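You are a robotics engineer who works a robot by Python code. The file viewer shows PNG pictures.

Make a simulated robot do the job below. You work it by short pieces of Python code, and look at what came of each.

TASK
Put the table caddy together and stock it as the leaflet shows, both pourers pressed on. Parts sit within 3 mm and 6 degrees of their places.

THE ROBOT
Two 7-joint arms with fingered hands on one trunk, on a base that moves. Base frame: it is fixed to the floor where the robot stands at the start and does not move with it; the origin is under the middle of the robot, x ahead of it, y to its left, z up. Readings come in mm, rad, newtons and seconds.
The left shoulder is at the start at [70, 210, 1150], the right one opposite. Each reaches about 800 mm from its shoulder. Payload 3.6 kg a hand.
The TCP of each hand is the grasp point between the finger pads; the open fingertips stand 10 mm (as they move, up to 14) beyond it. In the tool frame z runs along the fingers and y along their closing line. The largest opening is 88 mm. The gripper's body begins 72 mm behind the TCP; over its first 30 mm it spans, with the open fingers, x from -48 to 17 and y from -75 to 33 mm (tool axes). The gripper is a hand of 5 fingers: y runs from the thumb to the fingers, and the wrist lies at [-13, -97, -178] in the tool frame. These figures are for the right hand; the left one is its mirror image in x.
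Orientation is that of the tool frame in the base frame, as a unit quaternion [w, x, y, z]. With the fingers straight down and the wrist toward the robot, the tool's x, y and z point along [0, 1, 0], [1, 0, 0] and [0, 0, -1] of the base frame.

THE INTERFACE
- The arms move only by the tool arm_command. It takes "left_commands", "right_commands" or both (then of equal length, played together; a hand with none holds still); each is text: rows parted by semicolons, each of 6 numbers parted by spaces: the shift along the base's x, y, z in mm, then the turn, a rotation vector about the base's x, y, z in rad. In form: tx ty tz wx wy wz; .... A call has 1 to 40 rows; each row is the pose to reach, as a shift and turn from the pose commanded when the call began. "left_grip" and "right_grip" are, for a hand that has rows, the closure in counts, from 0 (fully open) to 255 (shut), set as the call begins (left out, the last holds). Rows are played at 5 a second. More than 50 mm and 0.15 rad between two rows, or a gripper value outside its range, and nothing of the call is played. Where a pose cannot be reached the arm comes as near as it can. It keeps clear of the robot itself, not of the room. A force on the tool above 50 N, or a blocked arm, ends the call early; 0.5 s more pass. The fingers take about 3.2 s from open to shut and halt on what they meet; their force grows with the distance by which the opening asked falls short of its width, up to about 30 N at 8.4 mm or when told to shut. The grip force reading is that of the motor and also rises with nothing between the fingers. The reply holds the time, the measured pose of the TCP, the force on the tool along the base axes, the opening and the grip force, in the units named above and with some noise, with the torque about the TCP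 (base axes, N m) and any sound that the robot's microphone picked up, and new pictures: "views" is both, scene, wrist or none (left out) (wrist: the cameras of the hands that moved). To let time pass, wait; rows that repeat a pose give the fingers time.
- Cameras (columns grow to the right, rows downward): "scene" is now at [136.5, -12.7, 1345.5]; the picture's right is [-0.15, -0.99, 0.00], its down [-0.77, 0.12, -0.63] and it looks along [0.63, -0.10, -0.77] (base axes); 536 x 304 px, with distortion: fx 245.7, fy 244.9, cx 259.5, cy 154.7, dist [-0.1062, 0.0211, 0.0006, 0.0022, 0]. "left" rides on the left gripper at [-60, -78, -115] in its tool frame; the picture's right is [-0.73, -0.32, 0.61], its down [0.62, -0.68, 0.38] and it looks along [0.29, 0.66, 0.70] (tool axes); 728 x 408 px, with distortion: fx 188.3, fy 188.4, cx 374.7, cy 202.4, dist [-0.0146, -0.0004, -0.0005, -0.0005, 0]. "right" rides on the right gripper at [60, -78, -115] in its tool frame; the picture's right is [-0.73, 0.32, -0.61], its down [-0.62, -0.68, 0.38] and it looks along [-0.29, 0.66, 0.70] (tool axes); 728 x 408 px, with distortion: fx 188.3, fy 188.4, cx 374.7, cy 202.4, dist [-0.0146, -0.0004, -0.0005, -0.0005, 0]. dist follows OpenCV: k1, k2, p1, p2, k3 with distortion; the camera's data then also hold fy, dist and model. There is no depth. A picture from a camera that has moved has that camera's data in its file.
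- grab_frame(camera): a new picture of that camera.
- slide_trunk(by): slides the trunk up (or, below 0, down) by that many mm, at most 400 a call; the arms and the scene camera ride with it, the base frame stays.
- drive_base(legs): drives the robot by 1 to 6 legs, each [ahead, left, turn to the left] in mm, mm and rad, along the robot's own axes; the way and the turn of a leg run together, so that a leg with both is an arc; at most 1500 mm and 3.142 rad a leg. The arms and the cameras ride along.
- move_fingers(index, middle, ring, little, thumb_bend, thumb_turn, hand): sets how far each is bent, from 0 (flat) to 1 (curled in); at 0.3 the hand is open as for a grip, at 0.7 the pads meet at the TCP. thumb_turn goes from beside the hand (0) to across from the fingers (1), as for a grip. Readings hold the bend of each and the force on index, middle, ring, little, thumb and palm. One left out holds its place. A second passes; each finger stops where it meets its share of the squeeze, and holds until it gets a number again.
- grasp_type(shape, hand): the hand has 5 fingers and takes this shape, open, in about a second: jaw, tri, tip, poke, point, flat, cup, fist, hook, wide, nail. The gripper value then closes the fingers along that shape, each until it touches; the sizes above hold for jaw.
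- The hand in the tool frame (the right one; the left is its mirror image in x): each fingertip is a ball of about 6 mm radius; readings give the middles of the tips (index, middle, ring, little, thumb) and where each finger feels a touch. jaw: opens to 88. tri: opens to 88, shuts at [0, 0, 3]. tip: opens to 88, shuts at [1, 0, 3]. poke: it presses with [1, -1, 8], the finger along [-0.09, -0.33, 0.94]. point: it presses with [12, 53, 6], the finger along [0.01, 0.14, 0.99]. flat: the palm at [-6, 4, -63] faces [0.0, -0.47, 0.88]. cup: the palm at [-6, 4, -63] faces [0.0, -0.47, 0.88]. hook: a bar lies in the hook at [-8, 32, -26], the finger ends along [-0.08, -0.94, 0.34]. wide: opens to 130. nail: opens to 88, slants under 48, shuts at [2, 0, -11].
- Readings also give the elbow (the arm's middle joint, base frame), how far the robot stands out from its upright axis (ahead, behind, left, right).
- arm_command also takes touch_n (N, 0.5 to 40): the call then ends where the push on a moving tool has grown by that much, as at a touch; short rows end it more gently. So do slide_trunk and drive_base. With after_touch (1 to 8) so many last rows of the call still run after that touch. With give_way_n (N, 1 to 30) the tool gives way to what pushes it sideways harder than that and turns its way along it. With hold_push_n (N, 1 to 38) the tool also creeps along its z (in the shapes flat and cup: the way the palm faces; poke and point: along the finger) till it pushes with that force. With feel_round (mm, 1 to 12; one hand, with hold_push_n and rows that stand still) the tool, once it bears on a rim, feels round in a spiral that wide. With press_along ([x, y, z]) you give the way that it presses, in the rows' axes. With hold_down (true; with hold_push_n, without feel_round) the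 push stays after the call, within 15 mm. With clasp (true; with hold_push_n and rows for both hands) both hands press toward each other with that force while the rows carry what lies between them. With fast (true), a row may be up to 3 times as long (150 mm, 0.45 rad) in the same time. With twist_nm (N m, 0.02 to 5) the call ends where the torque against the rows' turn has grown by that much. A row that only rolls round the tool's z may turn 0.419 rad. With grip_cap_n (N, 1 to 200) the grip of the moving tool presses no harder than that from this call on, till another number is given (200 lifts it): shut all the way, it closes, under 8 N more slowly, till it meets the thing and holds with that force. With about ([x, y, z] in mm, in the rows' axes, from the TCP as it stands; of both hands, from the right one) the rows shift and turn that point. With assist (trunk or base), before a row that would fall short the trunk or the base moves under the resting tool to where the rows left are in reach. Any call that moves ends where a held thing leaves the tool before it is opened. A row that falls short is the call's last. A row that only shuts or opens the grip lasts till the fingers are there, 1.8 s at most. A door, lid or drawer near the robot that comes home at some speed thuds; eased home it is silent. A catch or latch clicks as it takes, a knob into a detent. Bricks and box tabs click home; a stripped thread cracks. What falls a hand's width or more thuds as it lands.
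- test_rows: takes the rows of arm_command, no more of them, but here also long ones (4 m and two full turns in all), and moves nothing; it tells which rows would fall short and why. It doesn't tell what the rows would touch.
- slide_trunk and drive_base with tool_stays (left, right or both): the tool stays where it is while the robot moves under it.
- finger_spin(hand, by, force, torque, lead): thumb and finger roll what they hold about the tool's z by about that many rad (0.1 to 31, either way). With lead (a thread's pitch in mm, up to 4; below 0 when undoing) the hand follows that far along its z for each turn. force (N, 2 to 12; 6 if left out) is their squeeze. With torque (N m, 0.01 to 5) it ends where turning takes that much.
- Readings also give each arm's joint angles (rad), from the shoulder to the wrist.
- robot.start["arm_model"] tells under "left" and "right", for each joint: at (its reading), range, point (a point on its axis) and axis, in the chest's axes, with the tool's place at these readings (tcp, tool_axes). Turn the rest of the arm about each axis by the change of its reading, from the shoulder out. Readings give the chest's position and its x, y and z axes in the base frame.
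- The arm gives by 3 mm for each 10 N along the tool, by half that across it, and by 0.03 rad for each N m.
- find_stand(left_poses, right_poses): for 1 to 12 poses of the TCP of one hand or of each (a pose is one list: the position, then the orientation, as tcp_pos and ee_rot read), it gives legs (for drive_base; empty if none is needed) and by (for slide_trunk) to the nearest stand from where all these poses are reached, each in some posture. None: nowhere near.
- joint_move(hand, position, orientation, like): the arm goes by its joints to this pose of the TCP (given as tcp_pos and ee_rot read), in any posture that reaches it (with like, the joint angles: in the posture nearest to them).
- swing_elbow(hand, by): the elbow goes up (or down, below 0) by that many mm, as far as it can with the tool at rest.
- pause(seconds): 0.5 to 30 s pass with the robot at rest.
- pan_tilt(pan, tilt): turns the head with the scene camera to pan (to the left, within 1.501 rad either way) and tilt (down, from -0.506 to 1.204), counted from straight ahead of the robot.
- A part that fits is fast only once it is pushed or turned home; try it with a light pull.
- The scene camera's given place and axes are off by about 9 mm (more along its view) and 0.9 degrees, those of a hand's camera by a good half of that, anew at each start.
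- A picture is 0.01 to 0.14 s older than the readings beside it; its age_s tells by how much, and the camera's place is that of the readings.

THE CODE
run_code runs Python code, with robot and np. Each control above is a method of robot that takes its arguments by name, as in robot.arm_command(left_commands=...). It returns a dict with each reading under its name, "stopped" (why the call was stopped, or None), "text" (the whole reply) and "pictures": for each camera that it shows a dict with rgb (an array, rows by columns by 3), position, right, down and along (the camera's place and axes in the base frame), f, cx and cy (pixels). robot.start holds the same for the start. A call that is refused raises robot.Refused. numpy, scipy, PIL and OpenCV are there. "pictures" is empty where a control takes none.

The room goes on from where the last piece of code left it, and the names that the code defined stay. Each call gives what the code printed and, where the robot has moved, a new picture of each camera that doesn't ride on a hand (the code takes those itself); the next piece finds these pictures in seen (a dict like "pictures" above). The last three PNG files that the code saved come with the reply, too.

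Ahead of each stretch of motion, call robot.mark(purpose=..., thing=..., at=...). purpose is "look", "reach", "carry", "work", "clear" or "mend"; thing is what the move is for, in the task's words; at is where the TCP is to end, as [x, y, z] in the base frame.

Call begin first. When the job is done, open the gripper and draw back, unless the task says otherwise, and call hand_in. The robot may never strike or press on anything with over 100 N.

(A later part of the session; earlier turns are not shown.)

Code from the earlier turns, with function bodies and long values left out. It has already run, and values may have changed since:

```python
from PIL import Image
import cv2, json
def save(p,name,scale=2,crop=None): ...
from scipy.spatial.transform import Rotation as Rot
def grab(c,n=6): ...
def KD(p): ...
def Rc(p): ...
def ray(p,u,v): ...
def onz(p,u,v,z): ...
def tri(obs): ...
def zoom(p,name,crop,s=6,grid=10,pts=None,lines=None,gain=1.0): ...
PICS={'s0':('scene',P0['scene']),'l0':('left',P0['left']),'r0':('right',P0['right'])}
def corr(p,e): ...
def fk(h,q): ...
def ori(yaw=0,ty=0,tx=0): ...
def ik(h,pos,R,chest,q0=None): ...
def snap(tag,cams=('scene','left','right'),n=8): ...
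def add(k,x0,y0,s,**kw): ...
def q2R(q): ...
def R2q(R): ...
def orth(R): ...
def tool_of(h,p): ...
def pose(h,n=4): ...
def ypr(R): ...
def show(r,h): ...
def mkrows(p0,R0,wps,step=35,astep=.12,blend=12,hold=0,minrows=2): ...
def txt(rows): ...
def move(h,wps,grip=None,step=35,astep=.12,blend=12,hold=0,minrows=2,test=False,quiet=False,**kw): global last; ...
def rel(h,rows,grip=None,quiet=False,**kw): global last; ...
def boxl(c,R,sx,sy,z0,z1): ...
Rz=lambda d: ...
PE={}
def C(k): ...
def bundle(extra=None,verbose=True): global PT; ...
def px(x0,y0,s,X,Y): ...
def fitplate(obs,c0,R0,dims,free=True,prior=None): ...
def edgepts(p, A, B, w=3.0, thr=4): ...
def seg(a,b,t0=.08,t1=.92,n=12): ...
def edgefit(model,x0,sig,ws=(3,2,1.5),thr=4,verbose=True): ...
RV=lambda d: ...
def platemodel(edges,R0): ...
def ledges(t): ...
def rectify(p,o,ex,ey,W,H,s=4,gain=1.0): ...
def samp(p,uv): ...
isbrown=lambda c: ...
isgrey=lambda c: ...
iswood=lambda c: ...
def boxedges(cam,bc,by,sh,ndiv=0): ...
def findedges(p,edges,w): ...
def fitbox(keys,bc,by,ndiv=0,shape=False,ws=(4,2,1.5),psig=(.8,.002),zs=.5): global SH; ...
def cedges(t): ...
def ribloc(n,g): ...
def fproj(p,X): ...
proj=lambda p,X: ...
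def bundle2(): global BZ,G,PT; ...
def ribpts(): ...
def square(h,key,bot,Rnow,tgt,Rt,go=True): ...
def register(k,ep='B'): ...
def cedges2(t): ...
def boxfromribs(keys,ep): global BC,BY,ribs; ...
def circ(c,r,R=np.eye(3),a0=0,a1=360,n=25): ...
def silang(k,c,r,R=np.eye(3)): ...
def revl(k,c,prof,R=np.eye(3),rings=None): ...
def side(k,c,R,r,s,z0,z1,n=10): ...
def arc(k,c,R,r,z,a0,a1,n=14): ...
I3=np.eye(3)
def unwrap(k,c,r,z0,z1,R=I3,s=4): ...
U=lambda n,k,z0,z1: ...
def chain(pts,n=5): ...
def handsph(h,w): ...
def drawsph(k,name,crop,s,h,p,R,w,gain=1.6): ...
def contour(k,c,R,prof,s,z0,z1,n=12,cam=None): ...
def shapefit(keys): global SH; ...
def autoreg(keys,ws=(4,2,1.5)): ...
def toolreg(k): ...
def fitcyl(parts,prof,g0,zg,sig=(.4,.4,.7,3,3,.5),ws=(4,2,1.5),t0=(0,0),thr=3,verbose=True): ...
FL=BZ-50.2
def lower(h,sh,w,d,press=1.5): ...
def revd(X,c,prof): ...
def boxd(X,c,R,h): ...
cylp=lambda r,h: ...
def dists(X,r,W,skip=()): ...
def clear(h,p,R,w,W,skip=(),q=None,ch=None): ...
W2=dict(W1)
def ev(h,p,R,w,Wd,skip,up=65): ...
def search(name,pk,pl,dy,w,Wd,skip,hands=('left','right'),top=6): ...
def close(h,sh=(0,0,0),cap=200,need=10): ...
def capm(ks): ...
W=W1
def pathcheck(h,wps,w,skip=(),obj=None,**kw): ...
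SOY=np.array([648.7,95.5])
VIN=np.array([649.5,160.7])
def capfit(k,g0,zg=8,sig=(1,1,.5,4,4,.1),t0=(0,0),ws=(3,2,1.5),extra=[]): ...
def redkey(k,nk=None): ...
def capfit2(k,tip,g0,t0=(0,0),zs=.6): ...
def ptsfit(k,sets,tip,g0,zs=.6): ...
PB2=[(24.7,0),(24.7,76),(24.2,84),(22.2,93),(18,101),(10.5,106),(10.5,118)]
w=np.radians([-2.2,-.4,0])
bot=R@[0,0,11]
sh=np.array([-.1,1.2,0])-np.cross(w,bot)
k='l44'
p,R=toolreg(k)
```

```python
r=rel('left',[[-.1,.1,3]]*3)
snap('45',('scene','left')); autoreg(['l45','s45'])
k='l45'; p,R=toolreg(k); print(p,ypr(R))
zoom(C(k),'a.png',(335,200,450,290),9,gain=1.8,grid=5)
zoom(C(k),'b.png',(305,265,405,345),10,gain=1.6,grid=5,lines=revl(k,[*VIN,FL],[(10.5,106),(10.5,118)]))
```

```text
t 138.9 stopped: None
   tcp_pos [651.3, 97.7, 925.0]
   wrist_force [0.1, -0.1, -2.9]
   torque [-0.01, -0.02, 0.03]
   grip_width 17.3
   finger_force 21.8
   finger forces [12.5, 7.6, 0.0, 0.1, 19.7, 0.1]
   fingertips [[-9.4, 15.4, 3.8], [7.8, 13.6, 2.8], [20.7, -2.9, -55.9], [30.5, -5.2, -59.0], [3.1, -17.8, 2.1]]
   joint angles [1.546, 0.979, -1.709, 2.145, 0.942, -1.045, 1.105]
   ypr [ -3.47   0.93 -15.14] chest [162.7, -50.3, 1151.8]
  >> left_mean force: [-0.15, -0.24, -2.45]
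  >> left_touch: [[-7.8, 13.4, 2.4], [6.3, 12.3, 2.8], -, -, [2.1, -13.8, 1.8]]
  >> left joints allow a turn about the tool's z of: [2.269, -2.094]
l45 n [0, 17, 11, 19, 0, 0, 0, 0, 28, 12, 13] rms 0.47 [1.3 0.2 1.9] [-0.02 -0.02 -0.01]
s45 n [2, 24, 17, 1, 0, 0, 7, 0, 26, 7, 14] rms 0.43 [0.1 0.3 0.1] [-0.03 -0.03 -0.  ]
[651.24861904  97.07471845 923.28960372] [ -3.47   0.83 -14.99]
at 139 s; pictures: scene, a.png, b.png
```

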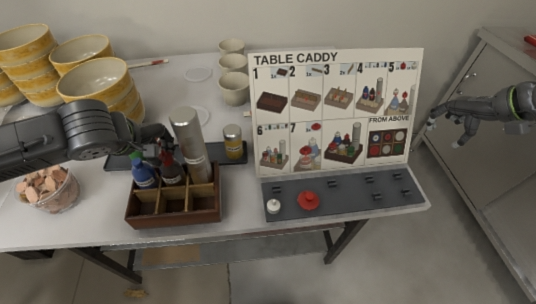

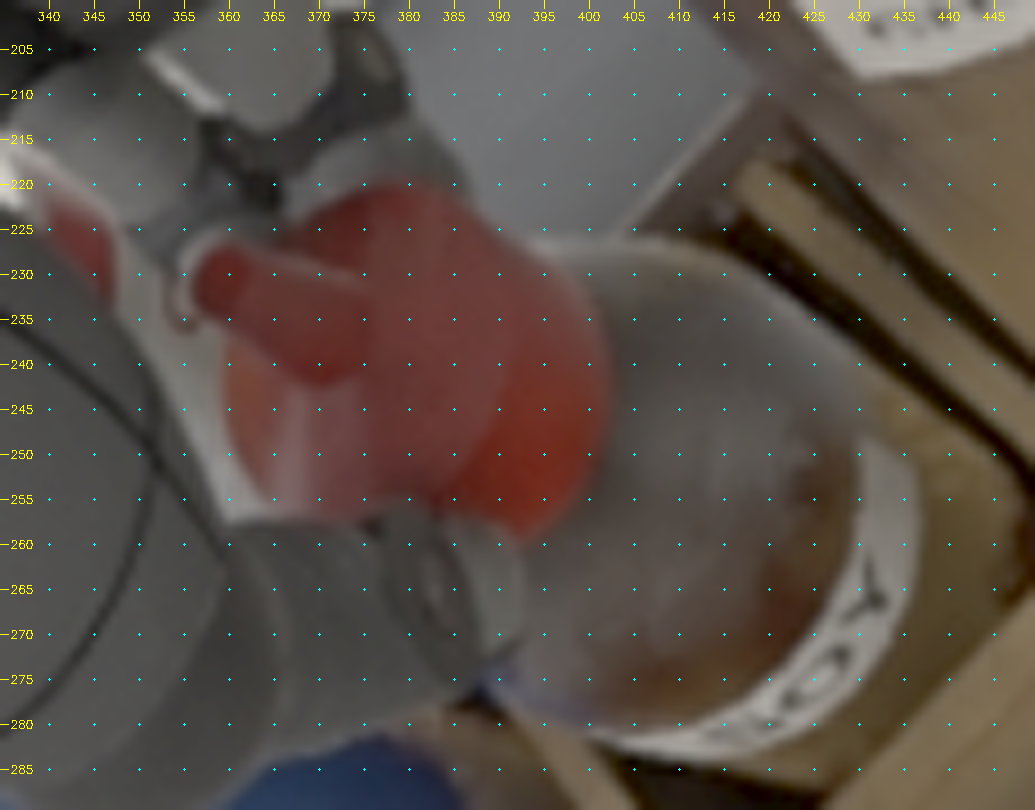

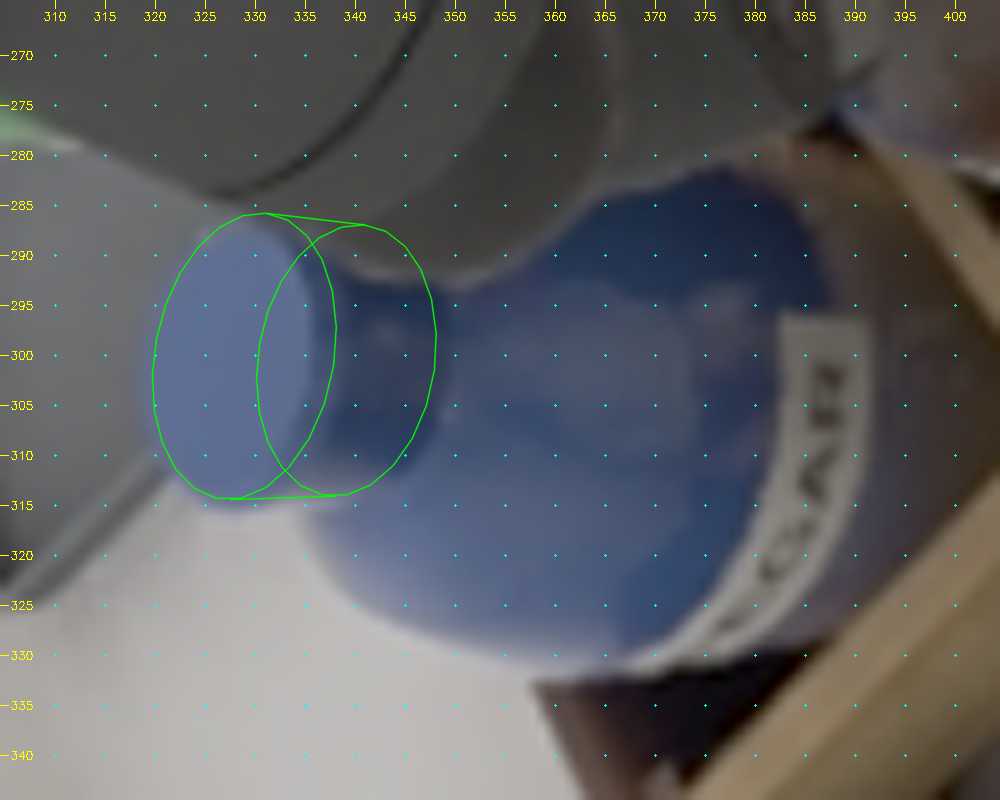

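```python
S2=np.array([649.3,96.0])
ims=[unwrap(kk,[*S2,FL],25,52,86,s=5) for kk in('l37','l42','l44','l45','s37','s45')]
Image.fromarray(np.vstack(ims)[:,300:1200]).save('b.png')
for kk in ('l37','l38','l42','l44','l45'):
    sk='s'+kk[1:]
    cs,Rs=fitcyl([(kk,'arc',25,78,-55,25),(kk,'arc',25,62,-55,25),(kk,'side',70,84,1)],PB2,[*S2,FL+70],70,sig=(2,2,.05,.05,.05,.05),ws=(2,1.5,1.5),thr=2,verbose=False); print(kk,cs.round(2))
```

```text
l37 [649.38  95.59 805.46]
l38 [649.45  95.69 805.46]
l42 [648.65  95.99 805.46]
l44 [647.9   95.39 805.46]
l45 [647.85  95.1  805.46]
at 139 s; pictures: b.png
```

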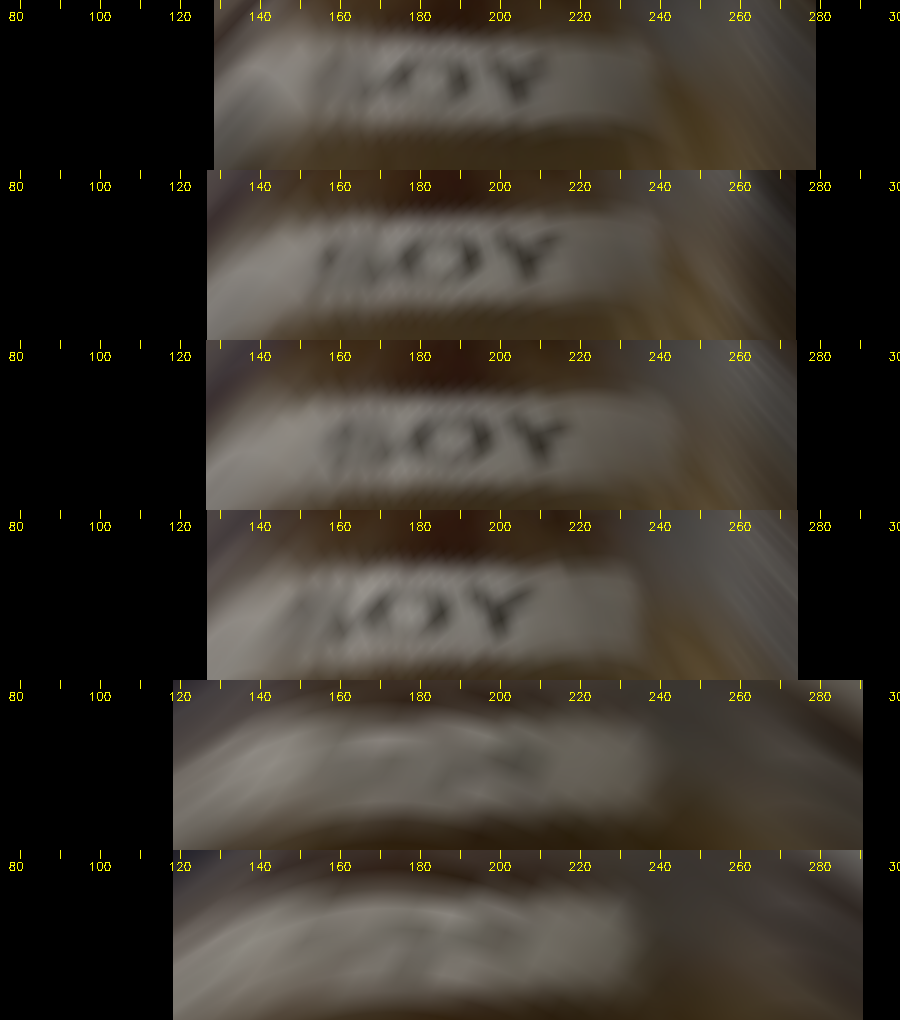

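```python
for kk in ('s37','s38','s42','s43','s44','s45'):
    cs,Rs=fitcyl([(kk,'arc',25,78,-65,25),(kk,'arc',25,62,-65,25)],PB2,[*S2,FL+70],70,sig=(2,2,.05,.05,.05,.05),ws=(1.5,1.5,1.5),thr=2,verbose=False); print(kk,cs.round(2))
for kk in ('l37','l38','l39','l40','l41','l42','l43','l44','l45'):
    cs,Rs=fitcyl([(kk,'arc',25,78,-55,25),(kk,'arc',25,62,-55,25),(kk,'side',80,95,1)],PB2,[*S2,FL+70],70,sig=(2,2,.05,.05,.05,.05),ws=(2,1.5,1.5),thr=2,verbose=False)
    cv,Rs=fitcyl([(kk,'arc',25,74,-60,8),(kk,'arc',25,58,-60,8),(kk,'side',80,95,-1)],PB2,[*VIN,FL+70],70,sig=(2,2,.05,.05,.05,.05),ws=(2,1.5,1.5),thr=2,verbose=False)
    print(kk,cs.round(2),cv.round(2))
ims=[]
for kk in('l38','l43','l45'):
    zoom(C(kk),'a.png',(345,205,455,295),6,gain=1.8,grid=0,lines=[circ([649.3,95.8,FL+z],r_,I3) for r_,z in((25,78),(25,62))]+([circ([649.3,95.8,912+z],r_,I3) for r_,z in((15.3,0),(15.3,16.2),(3,35.5))] if kk!='l38' else [])); ims.append(np.array(Image.open('a.png')))
Image.fromarray(np.hstack(ims)).save('a.png')
```

```text
s37 [648.34  95.96 805.46]
s38 [648.53  96.14 805.46]
s42 [647.69  96.23 805.46]
s43 [647.34  96.   805.46]
s44 [646.83  95.92 805.46]
s45 [647.2   95.92 805.46]
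l37 [649.32  95.78 805.46] [649.89 159.47 805.45]
l38 [649.4   95.84 805.46] [649.81 159.5  805.45]
l39 [649.15  95.78 805.46] [649.78 159.54 805.45]
l40 [649.48  95.79 805.46] [649.89 159.5  805.45]
l41 [649.55  95.92 805.46] [649.78 159.54 805.45]
l42 [648.61  96.18 805.46] [649.81 159.75 805.45]
l43 [648.27  95.99 805.46] [649.7  159.79 805.45]
l44 [647.85  95.58 805.46] [649.77 159.84 805.45]
l45 [647.79  95.33 805.46] [649.72 159.79 805.45]
at 139 s; pictures: a.png
```

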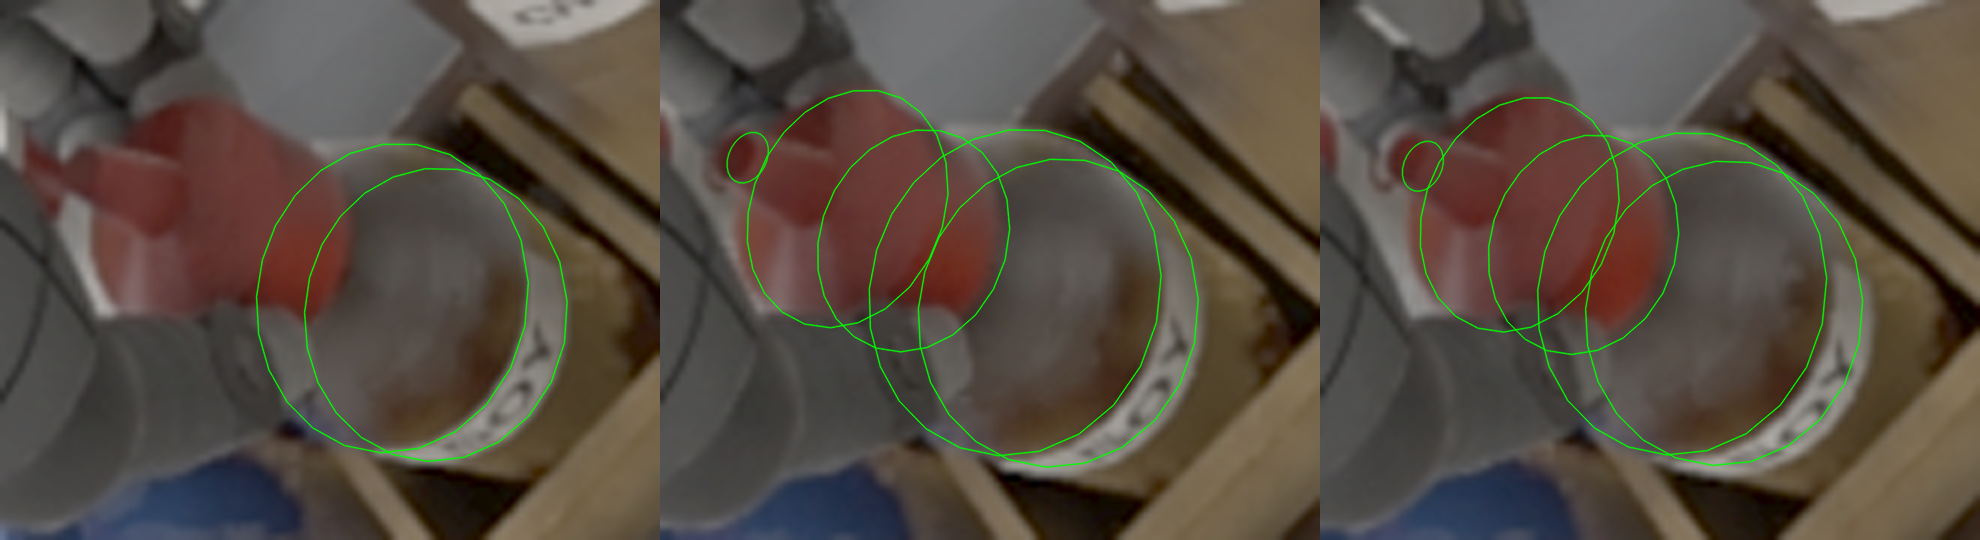

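```python
robot.mark(purpose='carry',thing='soy bottle with red pourer',at=[653,97,922])
w=np.radians([0,0,3.0])
r=rel('left',[[.9,.1,.8,*(w*.5)],[1.8,.3,.6,*w],[1.8,.3,-1.3,*w],[1.8,.3,-3.2,*w]])
snap('46',('scene','left')); autoreg(['l46','s46'])
def labfit(kk,xy,z0,z1,a=(-55,25),side=1,r=25,sz=(80,95),prof=None,zb=None):
    zb=FL if zb is None else zb
    parts=[(kk,'arc',r,z1,*a),(kk,'arc',r,z0,*a)]+([(kk,'side',*sz,side)] if side else [])
    return fitcyl(parts,prof or PB2,[*xy,zb+70],70,sig=(2,2,.05,.05,.05,.05),ws=(2,1.5,1.5),thr=2,verbose=False)[0]
cs=labfit('l46',S2,62,78); print(cs,labfit('s46',S2,62,78,(-65,25),0),toolreg('l46')[0])
Image.fromarray(np.vstack([unwrap(kk,cs,25,52,86,s=5) for kk in('l46','s46')])[:,300:1200]).save('b.png')
```

```text
t 140.3 stopped: None
   tcp_pos [651.9, 97.4, 924.1]
   wrist_force [-0.3, -0.6, 2.7]
   torque [-0.02, -0.02, -0.05]
   grip_width 18.2
   finger_force 21.9
   finger forces [12.8, 7.3, 0.1, 0.1, 19.2, 0.0]
   fingertips [[-5.7, 16.4, 3.9], [7.8, 13.6, 2.8], [20.7, -2.9, -55.9], [30.5, -5.2, -59.0], [-1.4, -19.0, 2.5]]
   joint angles [1.536, 0.965, -1.703, 2.142, 0.916, -1.08, 1.168]
   ypr [ -3.43   0.86 -12.2 ] chest [162.0, -50.2, 1153.3]
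  >> left_touch: [[-6.1, 12.5, 3.3], [5.6, 9.9, 3.0], -, -, [-1.9, -15.1, 2.8]]
  >> left joints allow a turn about the tool's z of: [2.269, -2.094]
l46 n [0, 17, 10, 19, 0, 0, 0, 0, 27, 13, 13] rms 0.41 [0.8 0.1 0.7] [-0.04 -0.05  0.01]
s46 n [1, 24, 17, 1, 0, 0, 7, 0, 26, 7, 15] rms 0.43 [0.1 0.4 0. ] [-0.03 -0.03 -0.  ]
[649.3034139   93.46982205 805.45845129] [648.17555686  94.45898129 805.4552131 ] [652.9388567   96.33016802 921.74241596]
at 140 s; pictures: scene, b.png
```

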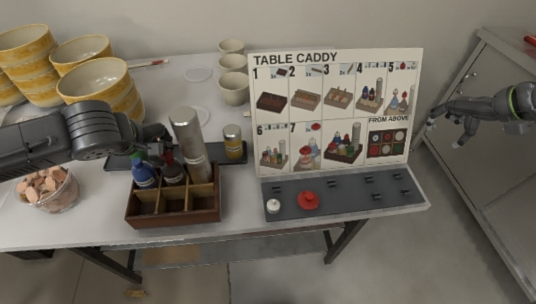

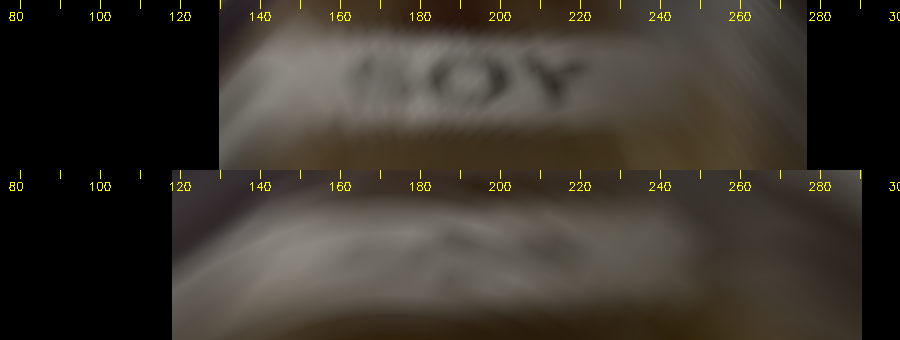

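```python
p,R=toolreg('l46')
W['steel']=(np.array([648.1,31.5,FL]),W['steel'][1]); W2['steel']=W['steel']
for a in(0,-13): print(a,[clear('left',p+[0,1.9,0],Rot.from_euler('z',a,degrees=True).as_matrix()@R,w_,W,('soy',)) for w_ in(22,44)])
robot.mark(purpose='mend',thing='soy bottle',at=[653,98,922])
w=np.radians([0,0,-12.5])
r=rel('left',[[0,1.9*t,.4,*(w*t)] for t in(.25,.55,.82,1)])
snap('47',('scene','left')); autoreg(['l47','s47'])
cs=labfit('l47',S2,62,78); print(cs,labfit('s47',S2,62,78,(-65,25),0),toolreg('l47')[0])
Image.fromarray(np.vstack([unwrap(kk,cs,25,52,86,s=5) for kk in('l47','s47')])[:,300:1200]).save('b.png')
```

```text
0 [(np.float64(25.4), 'steel'), (np.float64(25.4), 'steel')]
-13 [(np.float64(20.7), 'steel'), (np.float64(20.7), 'steel')]
t 141.6 stopped: None
   tcp_pos [653.1, 98.7, 924.9]
   wrist_force [-0.5, -0.7, 2.1]
   torque [0.0, -0.01, 0.03]
   grip_width 17.8
   finger_force 21.7
   finger forces [12.9, 10.0, 0.0, 0.0, 21.7, 0.1]
   fingertips [[-5.7, 16.4, 3.9], [7.1, 13.1, 3.2], [20.7, -2.9, -55.9], [30.5, -5.2, -59.0], [-1.4, -19.0, 2.5]]
   joint angles [1.545, 1.009, -1.709, 2.101, 1.054, -0.932, 0.862]
   ypr [ -3.73   0.77 -24.36] chest [162.2, -50.0, 1153.2]
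  >> left_touch: [[-6.0, 12.9, 3.3], [5.8, 9.6, 2.2], -, -, [-0.3, -14.8, 3.2]]
  >> left joints allow a turn about the tool's z of: [2.094, -2.269]
l47 n [0, 18, 10, 18, 0, 0, 0, 0, 28, 11, 14] rms 0.51 [ 2.3 -0.1  1.2] [ 0.02  0.01 -0.03]
s47 n [2, 24, 17, 1, 0, 0, 7, 0, 24, 6, 15] rms 0.43 [0.1 0.3 0.1] [-0.03 -0.02  0.  ]
[647.61379498  97.45695574 805.4553698 ] [647.0010449   97.18561647 805.45548709] [652.19264878  99.72588961 922.28137731]
at 142 s; pictures: scene, b.png
```

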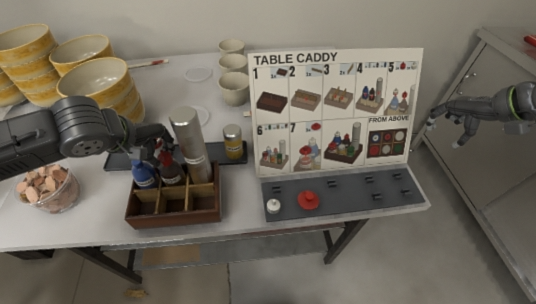

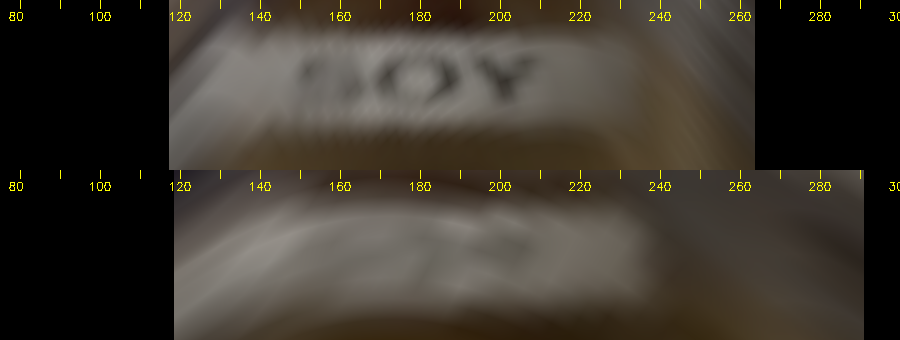

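```python
def redkey(k,nk=None):
    nk=nk or k+'R'; q=dict(PICS[k][1]); a=q['rgb'].astype(float); s=(a[...,0]-(a[...,1]+a[...,2])/2)
    q['rgb']=np.repeat(np.clip(s*5,0,250)[...,None],3,-1).astype(np.uint8); PICS[nk]=(PICS[k][0],q)
    if k in PE: PE[nk]=PE[k]
    return nk
def capm2(k):
    kr=redkey(k)
    def m(x):
        c=x[:3]; return [arc(kr,c,I3,x[3],0,-12,70),arc(kr,c,I3,x[3],x[4],90,140,10),arc(kr,c,I3,x[3],x[4],220,255,10)]
    return m
T={}
for kk in('l43','l44'):
    cs=labfit(kk,S2,62,78); T[kk]=edgefit(capm2(kk),[*cs[:2],915,15,16],[.01,.01,5,1,1],ws=(3,2,1.5),thr=2,verbose=False); print(kk,T[kk].round(2))
t=T['l44']
for kk in('l42','l43','l44','l45','l46','l47'):
    cs=labfit(kk,S2,62,78); x=edgefit(capm2(kk),[*cs[:2],*t[2:]],[3,3,.01,.01,.01],ws=(3,2,1.5),thr=2,verbose=False); print(kk,cs[:2].round(2),(x[:2]-cs[:2]).round(2))
zoom(C('l47'),'a.png',(345,195,485,315),8,gain=1.8,grid=0,lines=[circ([*cs[:2],FL+z],r_,I3) for r_,z in((25,78),(25,62))]+[circ(x[:3]+[0,0,z],r_,I3) for r_,z in((x[3],0),(x[3],x[4]),(3,35))])
```

```text
l43 [648.27  95.99 915.57  14.78  16.27]
l44 [647.85  95.58 915.75  14.73  16.25]
l42 [648.61  96.18] [-0.02  0.08]
l43 [648.27  95.99] [-0.16  0.  ]
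l44 [647.85  95.58] [-0.  0.]
l45 [647.79  95.33] [0.89 0.29]
l46 [649.3   93.47] [ 0.02 -0.12]
l47 [647.61  97.46] [0.62 0.24]
at 142 s; pictures: a.png
```

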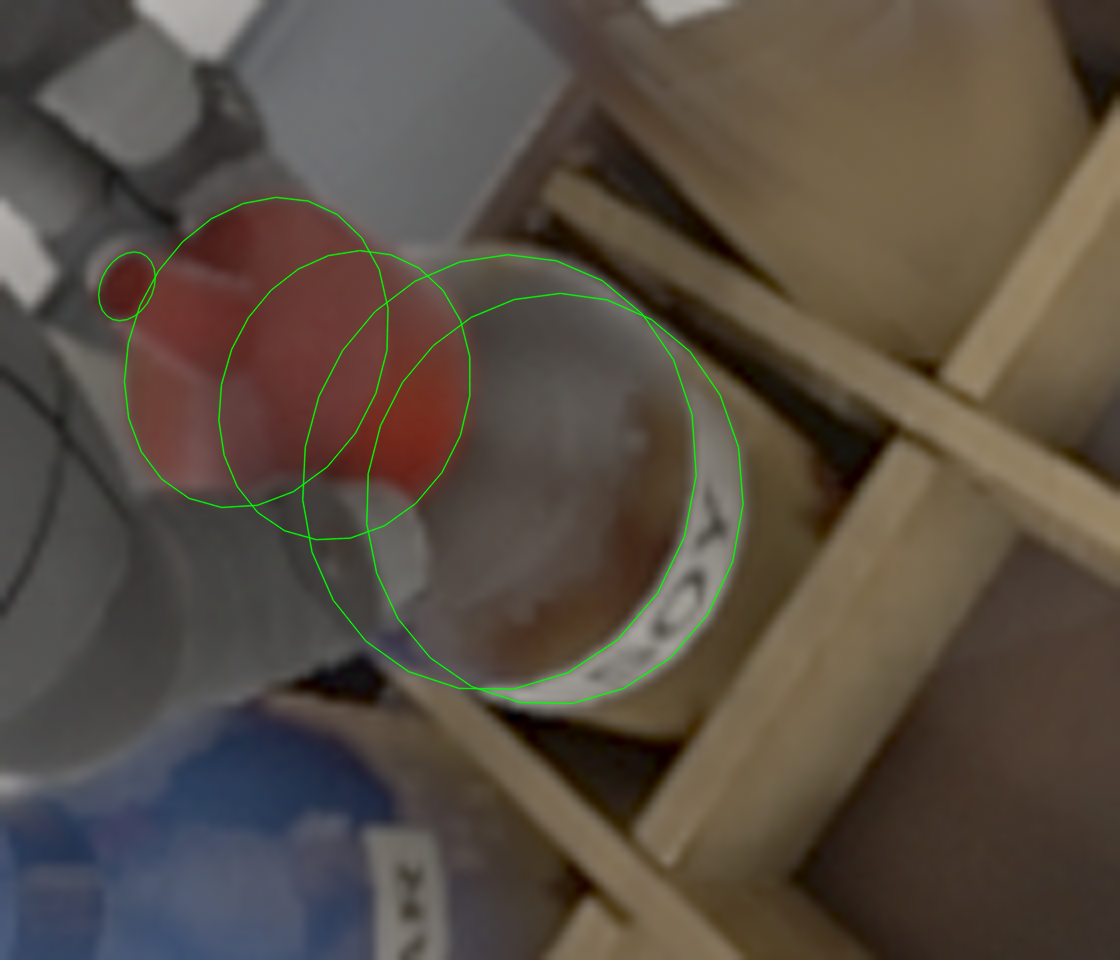

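```python
robot.mark(purpose='mend',thing='soy bottle',at=[653,98,922])
r=rel('left',[[1.0*t,-1.7*t,.4,0,0,np.radians(a)] for t,a in((.3,3),(.6,6),(.9,3.5),(1,.5))])
snap('48',('scene','left')); autoreg(['l48','s48'])
cs=labfit('l48',S2,62,78); x=edgefit(capm2('l48'),[*cs[:2],*t[2:]],[3,3,.01,.01,.01],ws=(3,2,1.5),thr=2,verbose=False)
print(cs,x[:2],labfit('s48',S2,62,78,(-65,25),0),toolreg('l48')[0])
Image.fromarray(np.vstack([unwrap(kk,cs,25,52,86,s=5) for kk in('l48','s48')])[:,300:1200]).save('b.png')
```

```text
t 142.9 stopped: None
   tcp_pos [653.6, 98.1, 924.2]
   wrist_force [0.0, 1.3, 0.6]
   torque [0.05, -0.01, -0.02]
   grip_width 19.0
   finger_force 15.1
   finger forces [9.8, 6.6, 0.0, 0.1, 15.7, 0.0]
   fingertips [[-6.7, 14.3, 3.4], [7.3, 14.4, 3.8], [20.7, -2.9, -55.9], [30.5, -5.2, -59.0], [1.9, -18.8, 2.4]]
   joint angles [1.538, 1.0, -1.7, 2.101, 1.044, -0.944, 0.878]
   ypr [ -3.54   0.66 -23.94] chest [162.2, -49.8, 1153.2]
  >> left_touch: [[-5.5, 12.0, 2.9], [5.1, 11.0, 2.9], -, -, [0.7, -15.8, 2.8]]
  >> left joints allow a turn about the tool's z of: [2.094, -2.269]
l48 n [0, 18, 9, 18, 0, 0, 0, 0, 28, 12, 13] rms 0.49 [ 0.9 -0.6  1.7] [ 0.04 -0.   -0.04]
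s48 n [2, 24, 17, 1, 0, 0, 7, 0, 24, 6, 15] rms 0.42 [0.1 0.3 0.1] [-0.03 -0.02  0.01]
[648.91588642  97.67939825 805.45944814] [649.38812376  97.31914156] [648.2480644   97.67348313 805.45574417] [653.45886081  98.32803807 922.26862716]
at 143 s; pictures: scene, b.png
```

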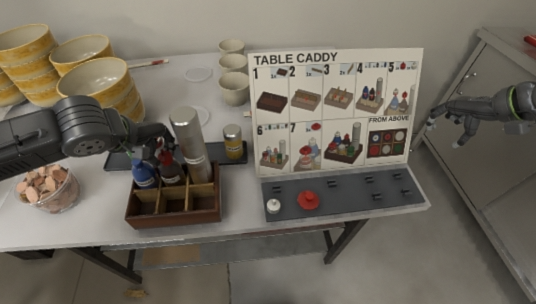

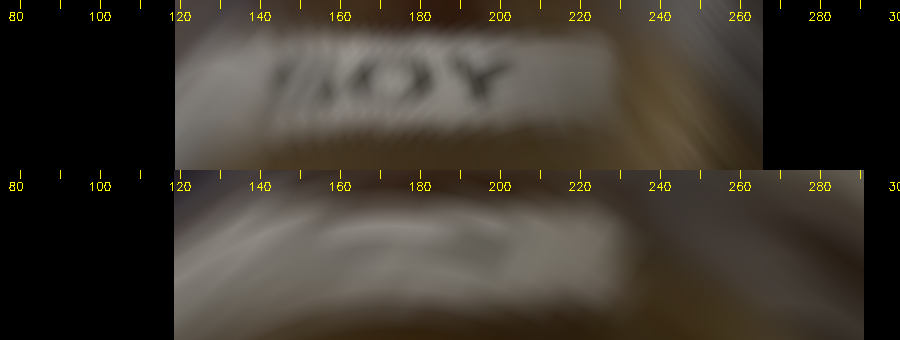

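```python
r=rel('left',[[-.5*t,-1.2*t,0,0,0,np.radians(9*t)] for t in(.35,.72,1)])
def soychk(tag,pre=True):
    snap(tag,('scene','left')); autoreg(['l'+tag,'s'+tag])
    cs=labfit('l'+tag,S2,62,78); x=edgefit(capm2('l'+tag),[*cs[:2],*T['l44'][2:]],[3,3,.01,.01,.01],ws=(3,2,1.5),thr=2,verbose=False)
    print(cs,x[:2],labfit('s'+tag,S2,62,78,(-65,25),0),toolreg('l'+tag)[0])
    Image.fromarray(np.vstack([unwrap(kk,cs,25,52,86,s=5) for kk in('l'+tag,'s'+tag)])[:,300:1200]).save('b.png')
soychk('49')
```

```text
t 144.1 stopped: None
   tcp_pos [652.7, 96.6, 924.7]
   wrist_force [-1.1, 1.2, 3.8]
   torque [-0.01, 0.03, -0.02]
   grip_width 18.0
   finger_force 22.5
   finger forces [13.1, 8.5, 0.0, 0.1, 20.5, 0.0]
   fingertips [[-9.4, 15.1, 3.7], [7.4, 12.9, 2.7], [20.7, -2.9, -55.9], [30.5, -5.2, -59.0], [0.8, -18.9, 2.3]]
   joint angles [1.567, 0.976, -1.726, 2.135, 0.958, -1.035, 1.1]
   ypr [ -3.55   0.83 -15.39] chest [162.0, -48.8, 1149.3]
  >> left_touch: [[-7.9, 11.5, 3.0], [5.1, 11.0, 2.6], -, -, [0.3, -14.7, 1.7]]
  >> left joints allow a turn about the tool's z of: [2.269, -2.094]
l49 n [0, 17, 11, 19, 0, 0, 0, 0, 26, 11, 13] rms 0.46 [1.6 0.3 1. ] [-0.06 -0.05 -0.03]
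s49 n [2, 24, 17, 1, 0, 0, 7, 0, 26, 8, 14] rms 0.43 [0.1 0.3 0. ] [-0.03 -0.02 -0.  ]
[648.5266264   95.32915234 805.45735987] [649.03308766  94.88426686] [647.74954428  95.36542535 805.45519475] [652.94592766  97.44104485 921.89101716]
at 144 s; pictures: scene, b.png
```

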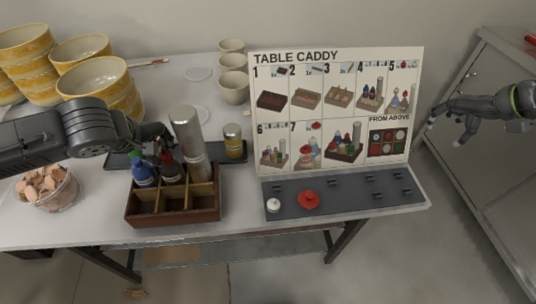

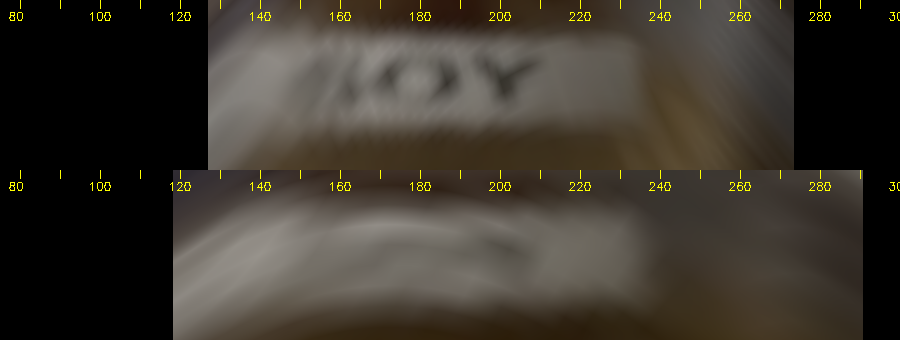

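```python
robot.mark(purpose='clear',thing='red pourer',at=[651,102,970])
r=rel('left',[[0,0,0]],grip=118)
soychk('50')
W['soy']=(np.array([649,95.3,FL]),[(25.5,0),(25.5,76),(24.5,84),(22.5,93),(18,101),(15,108),(15,127),(5,132),(3.5,146)])
WH=np.array([560.8,-127.9,807.])
for kk in('l37','l44','l47'):
    x=edgefit(lambda x:[arc(kk,x[:3],I3,x[3],0,-70,70),arc(kk,x[:3],I3,x[3],x[4],-80,80),arc(kk,x[:3],I3,x[3],x[4],90,130,8),arc(kk,x[:3],I3,x[3],x[4],230,270,8)],[*WH,14.8,16],[4,4,1,.2,.5])
p,R=pose('left')
wps=[(p+[-2,4,48],ori(-15)),([580,110,965],ori(-18)),([552,30,915],ori(-26)),([553,-90,880],ori(-36)),([WH[0],WH[1],858],ori(-40))]
rows=pathcheck('left',wps,44,step=38,blend=16)
```

```text
t 145.9 stopped: None
   tcp_pos [653.0, 97.2, 923.7]
   wrist_force [0.4, 0.0, -0.3]
   torque [-0.02, 0.01, 0.01]
   grip_width 46.7
   finger_force 0.1
   finger forces [0.0, 0.1, 0.0, 0.0, 0.1, 0.0]
   fingertips [[-7.9, 28.8, 4.9], [7.0, 28.7, 2.8], [20.9, -5.5, -46.2], [29.7, -7.1, -53.9], [0.2, -30.5, 2.2]]
   joint angles [1.566, 0.976, -1.726, 2.135, 0.955, -1.033, 1.098]
   ypr [ -3.52   0.67 -15.39] chest [162.2, -50.4, 1148.2]
  >> left_mean force: [-0.29, 0.43, 1.29]
  >> left joints allow a turn about the tool's z of: [2.269, -2.094]
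l50 n [0, 17, 11, 19, 0, 0, 0, 0, 25, 12, 13] rms 0.47 [1.5 0.2 1.7] [-0.   -0.01 -0.  ]
s50 n [2, 24, 17, 1, 0, 0, 7, 0, 26, 8, 14] rms 0.43 [0.1 0.3 0. ] [-0.03 -0.02 -0.  ]
[647.28264494  95.86108374 805.45772773] [647.1887654   96.00070708] [646.28699305  95.85335302 805.45515563] [653.49060002  97.44484806 921.38102299]
l37 n14 0.00/0.08 | l37 n14 -0.04/0.24 | l37 n8 0.03/0.08 | l37 n8 -0.07/0.07
x [ 560.77 -126.81  807.24   15.08   16.18] 
sd [0.06 0.74 1.01 0.08 0.23]
l44 n14 -0.02/0.12 | l44 n14 -0.04/0.25 | l44 n8 0.04/0.07 | l44 n8 -0.05/0.07
x [ 561.   -126.99  807.28   15.08   16.23] 
sd [0.06 0.84 1.02 0.08 0.21]
l47 n14 -0.02/0.11 | l47 n14 0.04/0.28 | l47 n8 0.03/0.04 | l47 n8 -0.07/0.07
x [ 561.08 -127.03  807.29   15.08   16.28] 
sd [0.07 0.92 1.02 0.09 0.23]
652,99,937 soy:4 m0.37 | 646,102,963 soy:13 m0.33 | 615,105,968 soy:6 m0.21 | 583,103,961 soy:14 m0.09 | 568,77,944 steel:21 m0.06 | 557,45,925 steel:16 m0.06 | 552,11,909 steel:22 m0.10 | 552,-24,898 steel:26 m0.17 | 552,-61,888 box:39 m0.25 | 555,-97,874 box:59 m0.35 | 559,-119,863 steel:75 m0.36 | 560,-127,858 steel:70 m0.36
every row is in reach
at 146 s; pictures: scene, b.png
```

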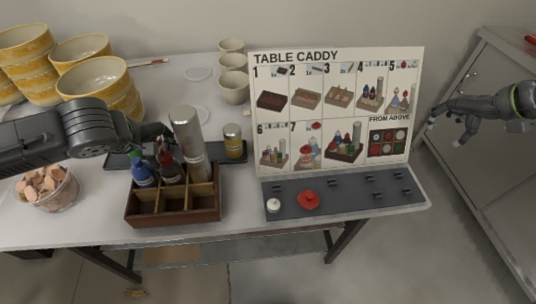

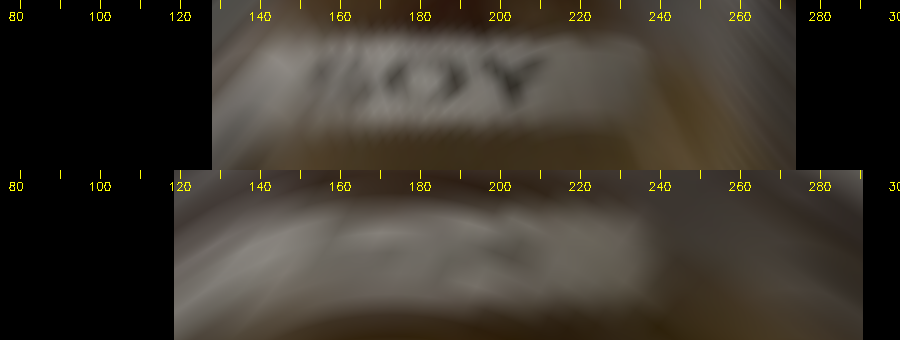

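```python
ims=[]
for kk in PICS:
    if kk[0] in 'lr' and kk[1:].isdigit() and 22<=int(kk[1:])<=34:
        cam=C(kk); X=np.array([649,128,890.]); d=X-cam['position']; uv=proj(cam,X[None])[0]
        if d@np.array(cam['along'])>0 and 30<uv[0]<700 and 30<uv[1]<380:
            print(kk,np.round(cam['position']),np.degrees(np.arctan2(d[1],d[0])).round(),np.linalg.norm(d).round(),kk in PE)
            hw=int(np.clip(188*100/np.linalg.norm(d),30,110)); a=np.pad(cam['rgb'],((120,120),(120,120),(0,0)))[int(uv[1])+120-hw:int(uv[1])+120+hw,int(uv[0])+120-hw:int(uv[0])+120+hw]
            a=cv2.resize((255*(a/255.)**.7).astype(np.uint8),(300,300),interpolation=cv2.INTER_CUBIC).copy(); cv2.putText(a,kk,(5,20),0,.7,(0,255,255),2); ims.append(a)
while len(ims)%6: ims.append(ims[0]*0)
Image.fromarray(np.vstack([np.hstack(ims[i:i+6]) for i in range(0,len(ims),6)])).save('a.png')
```

```text
r22 [ 568.  119. 1034.] 6.0 165.0 False
l23 [ 579.  171. 1292.] -32.0 411.0 True
r23 [ 565.  116. 1032.] 8.0 166.0 True
l24 [ 579.  171. 1292.] -31.0 411.0 True
r24 [ 565.  115. 1029.] 9.0 163.0 True
l25 [ 579.  171. 1292.] -31.0 410.0 True
r25 [ 661.  -20. 1029.] 95.0 203.0 True
l26 [ 579.  171. 1292.] -31.0 410.0 True
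r26 [ 566.   51. 1090.] 43.0 229.0 True
l27 [ 579.  171. 1291.] -31.0 410.0 True
r27 [ 565.   52. 1033.] 42.0 182.0 True
l28 [ 578.  170. 1292.] -31.0 411.0 True
l29 [ 648.  263. 1247.] -89.0 382.0 True
l30 [ 670.  271. 1143.] -98.0 291.0 True
l31 [ 549.   13. 1204.] 49.0 348.0 True
l32 [ 550.   17. 1145.] 48.0 295.0 True
l33 [ 550.   17. 1144.] 48.0 294.0 True
at 146 s; pictures: a.png
```

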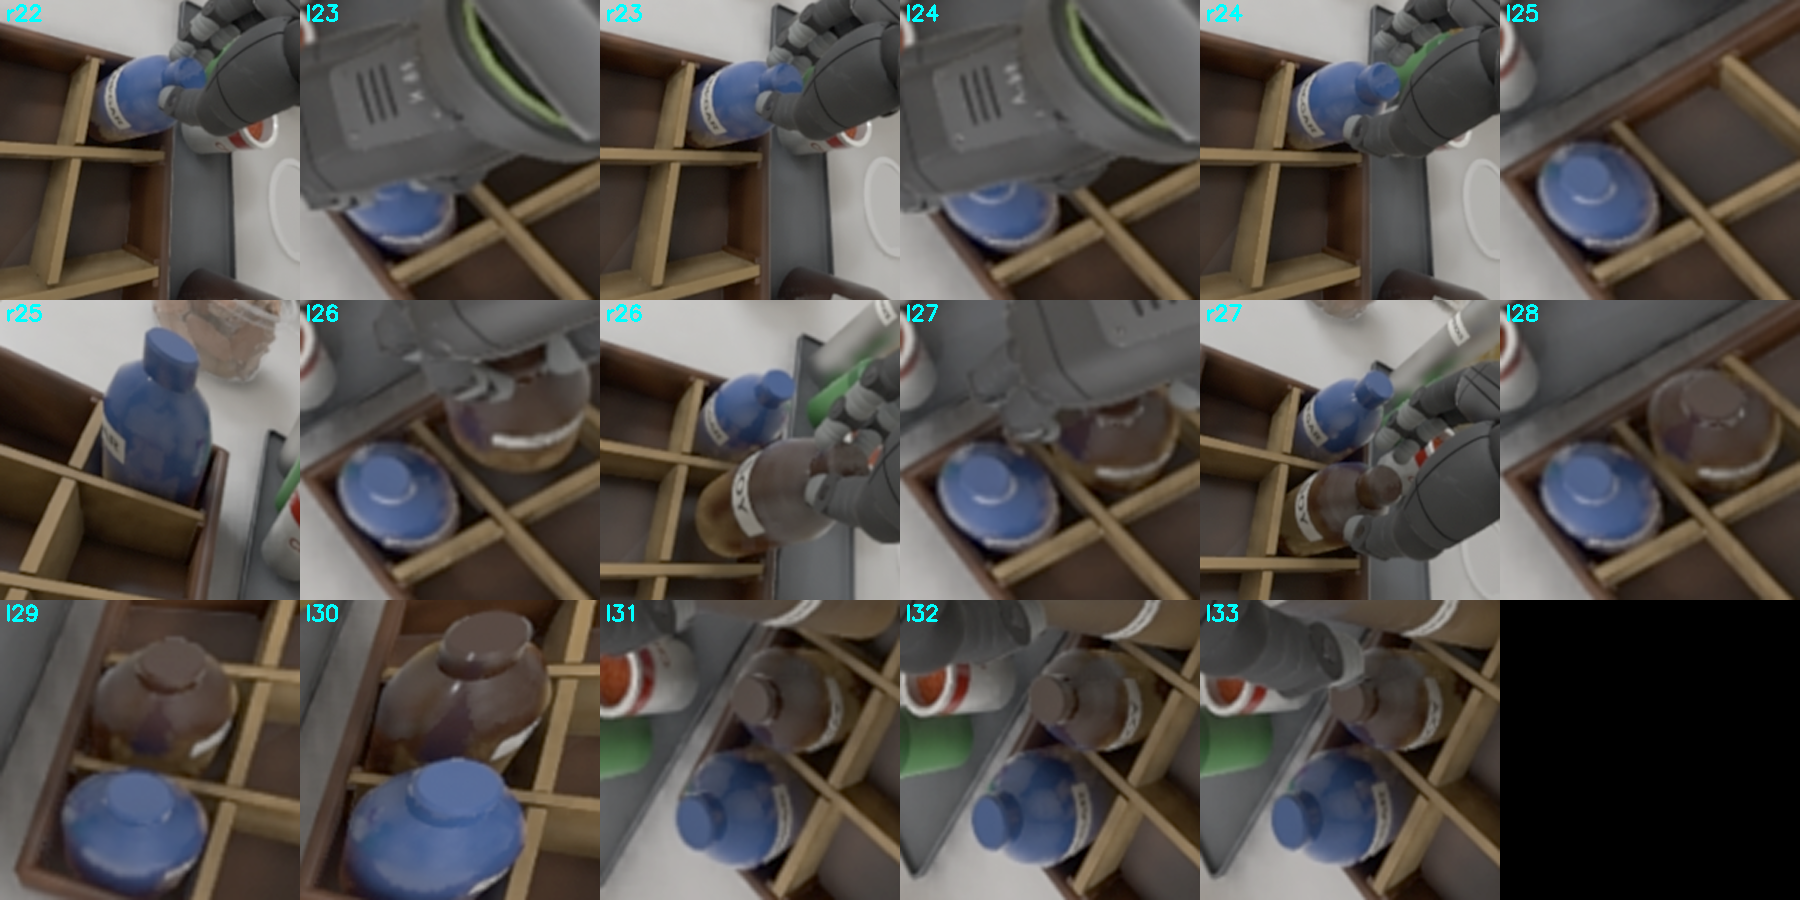

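```python
def topm(ks):
    def m(x): return [arc(kk,x[:3],I3,x[3],0,-180,165,24) for kk in ks]
    return m
kv=['r25','r26','r27','l28','l29','l30','l32','l33','l44','l47','l50']; ks=['l28','l29','l30','l31','l32']
xv=edgefit(topm(kv),[649.8,160.7,925.3,10.2],[3,3,3,1],ws=(2,1.5,1.5),thr=1.5)
xs=edgefit(topm(ks),[648.7,95.5,xv[2],xv[3]],[3,3,.5,.5],ws=(2,1.5,1.5),thr=1)
def mosaic(items,name,n=6,sz=300,hwmm=22):
    ims=[]
    for kk,X,L in items:
        cam=C(kk); uv=proj(cam,np.array(X)[None])[0]; hw=int(np.abs(proj(cam,circ(np.array(X),hwmm,I3))-uv).max())+1; u,v=int(uv[0]),int(uv[1])
        zoom(cam,'t.png',(max(0,u-hw),max(0,v-hw),u+hw,v+hw),max(2,sz//(2*hw)+1),grid=0,lines=L,gain=1.5); a=cv2.resize(np.array(Image.open('t.png')),(sz,sz),interpolation=cv2.INTER_AREA).copy(); cv2.putText(a,kk,(5,20),0,.7,(0,255,255),2); ims.append(a)
    while len(ims)%n: ims.append(ims[0]*0)
    import os; os.remove('t.png')
    Image.fromarray(np.vstack([np.hstack(ims[i:i+n]) for i in range(0,len(ims),n)])).save(name)
mosaic([(kk,xv[:3],[circ(xv[:3],xv[3],I3)]) for kk in kv]+[(kk,xs[:3],[circ(xs[:3],xs[3],I3)]) for kk in ks],'a.png')
```

```text
r25 n24 0.20/0.58 | r26 n21 -0.04/0.74 | r27 n20 0.04/0.59 | l28 n23 -0.17/0.51 | l29 n22 -0.68/0.72 | l30 n21 0.12/0.51 | l32 n23 0.12/0.64 | l33 n23 0.06/0.61 | l44 n21 0.11/0.37 | l47 n22 0.16/0.61 | l50 n20 0.01/0.57
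x [648.91 160.55 925.48   9.82] 
sd [0.06 0.07 0.07 0.04]
l28 n21 -0.39/0.79 | l29 n21 -0.10/0.64 | l30 n21 0.56/0.80 | l31 n24 0.06/0.67 | l32 n23 0.06/0.56
x [650.37  96.75 925.86  10.45] 
sd [0.1  0.13 0.21 0.09]
at 146 s; pictures: a.png
```

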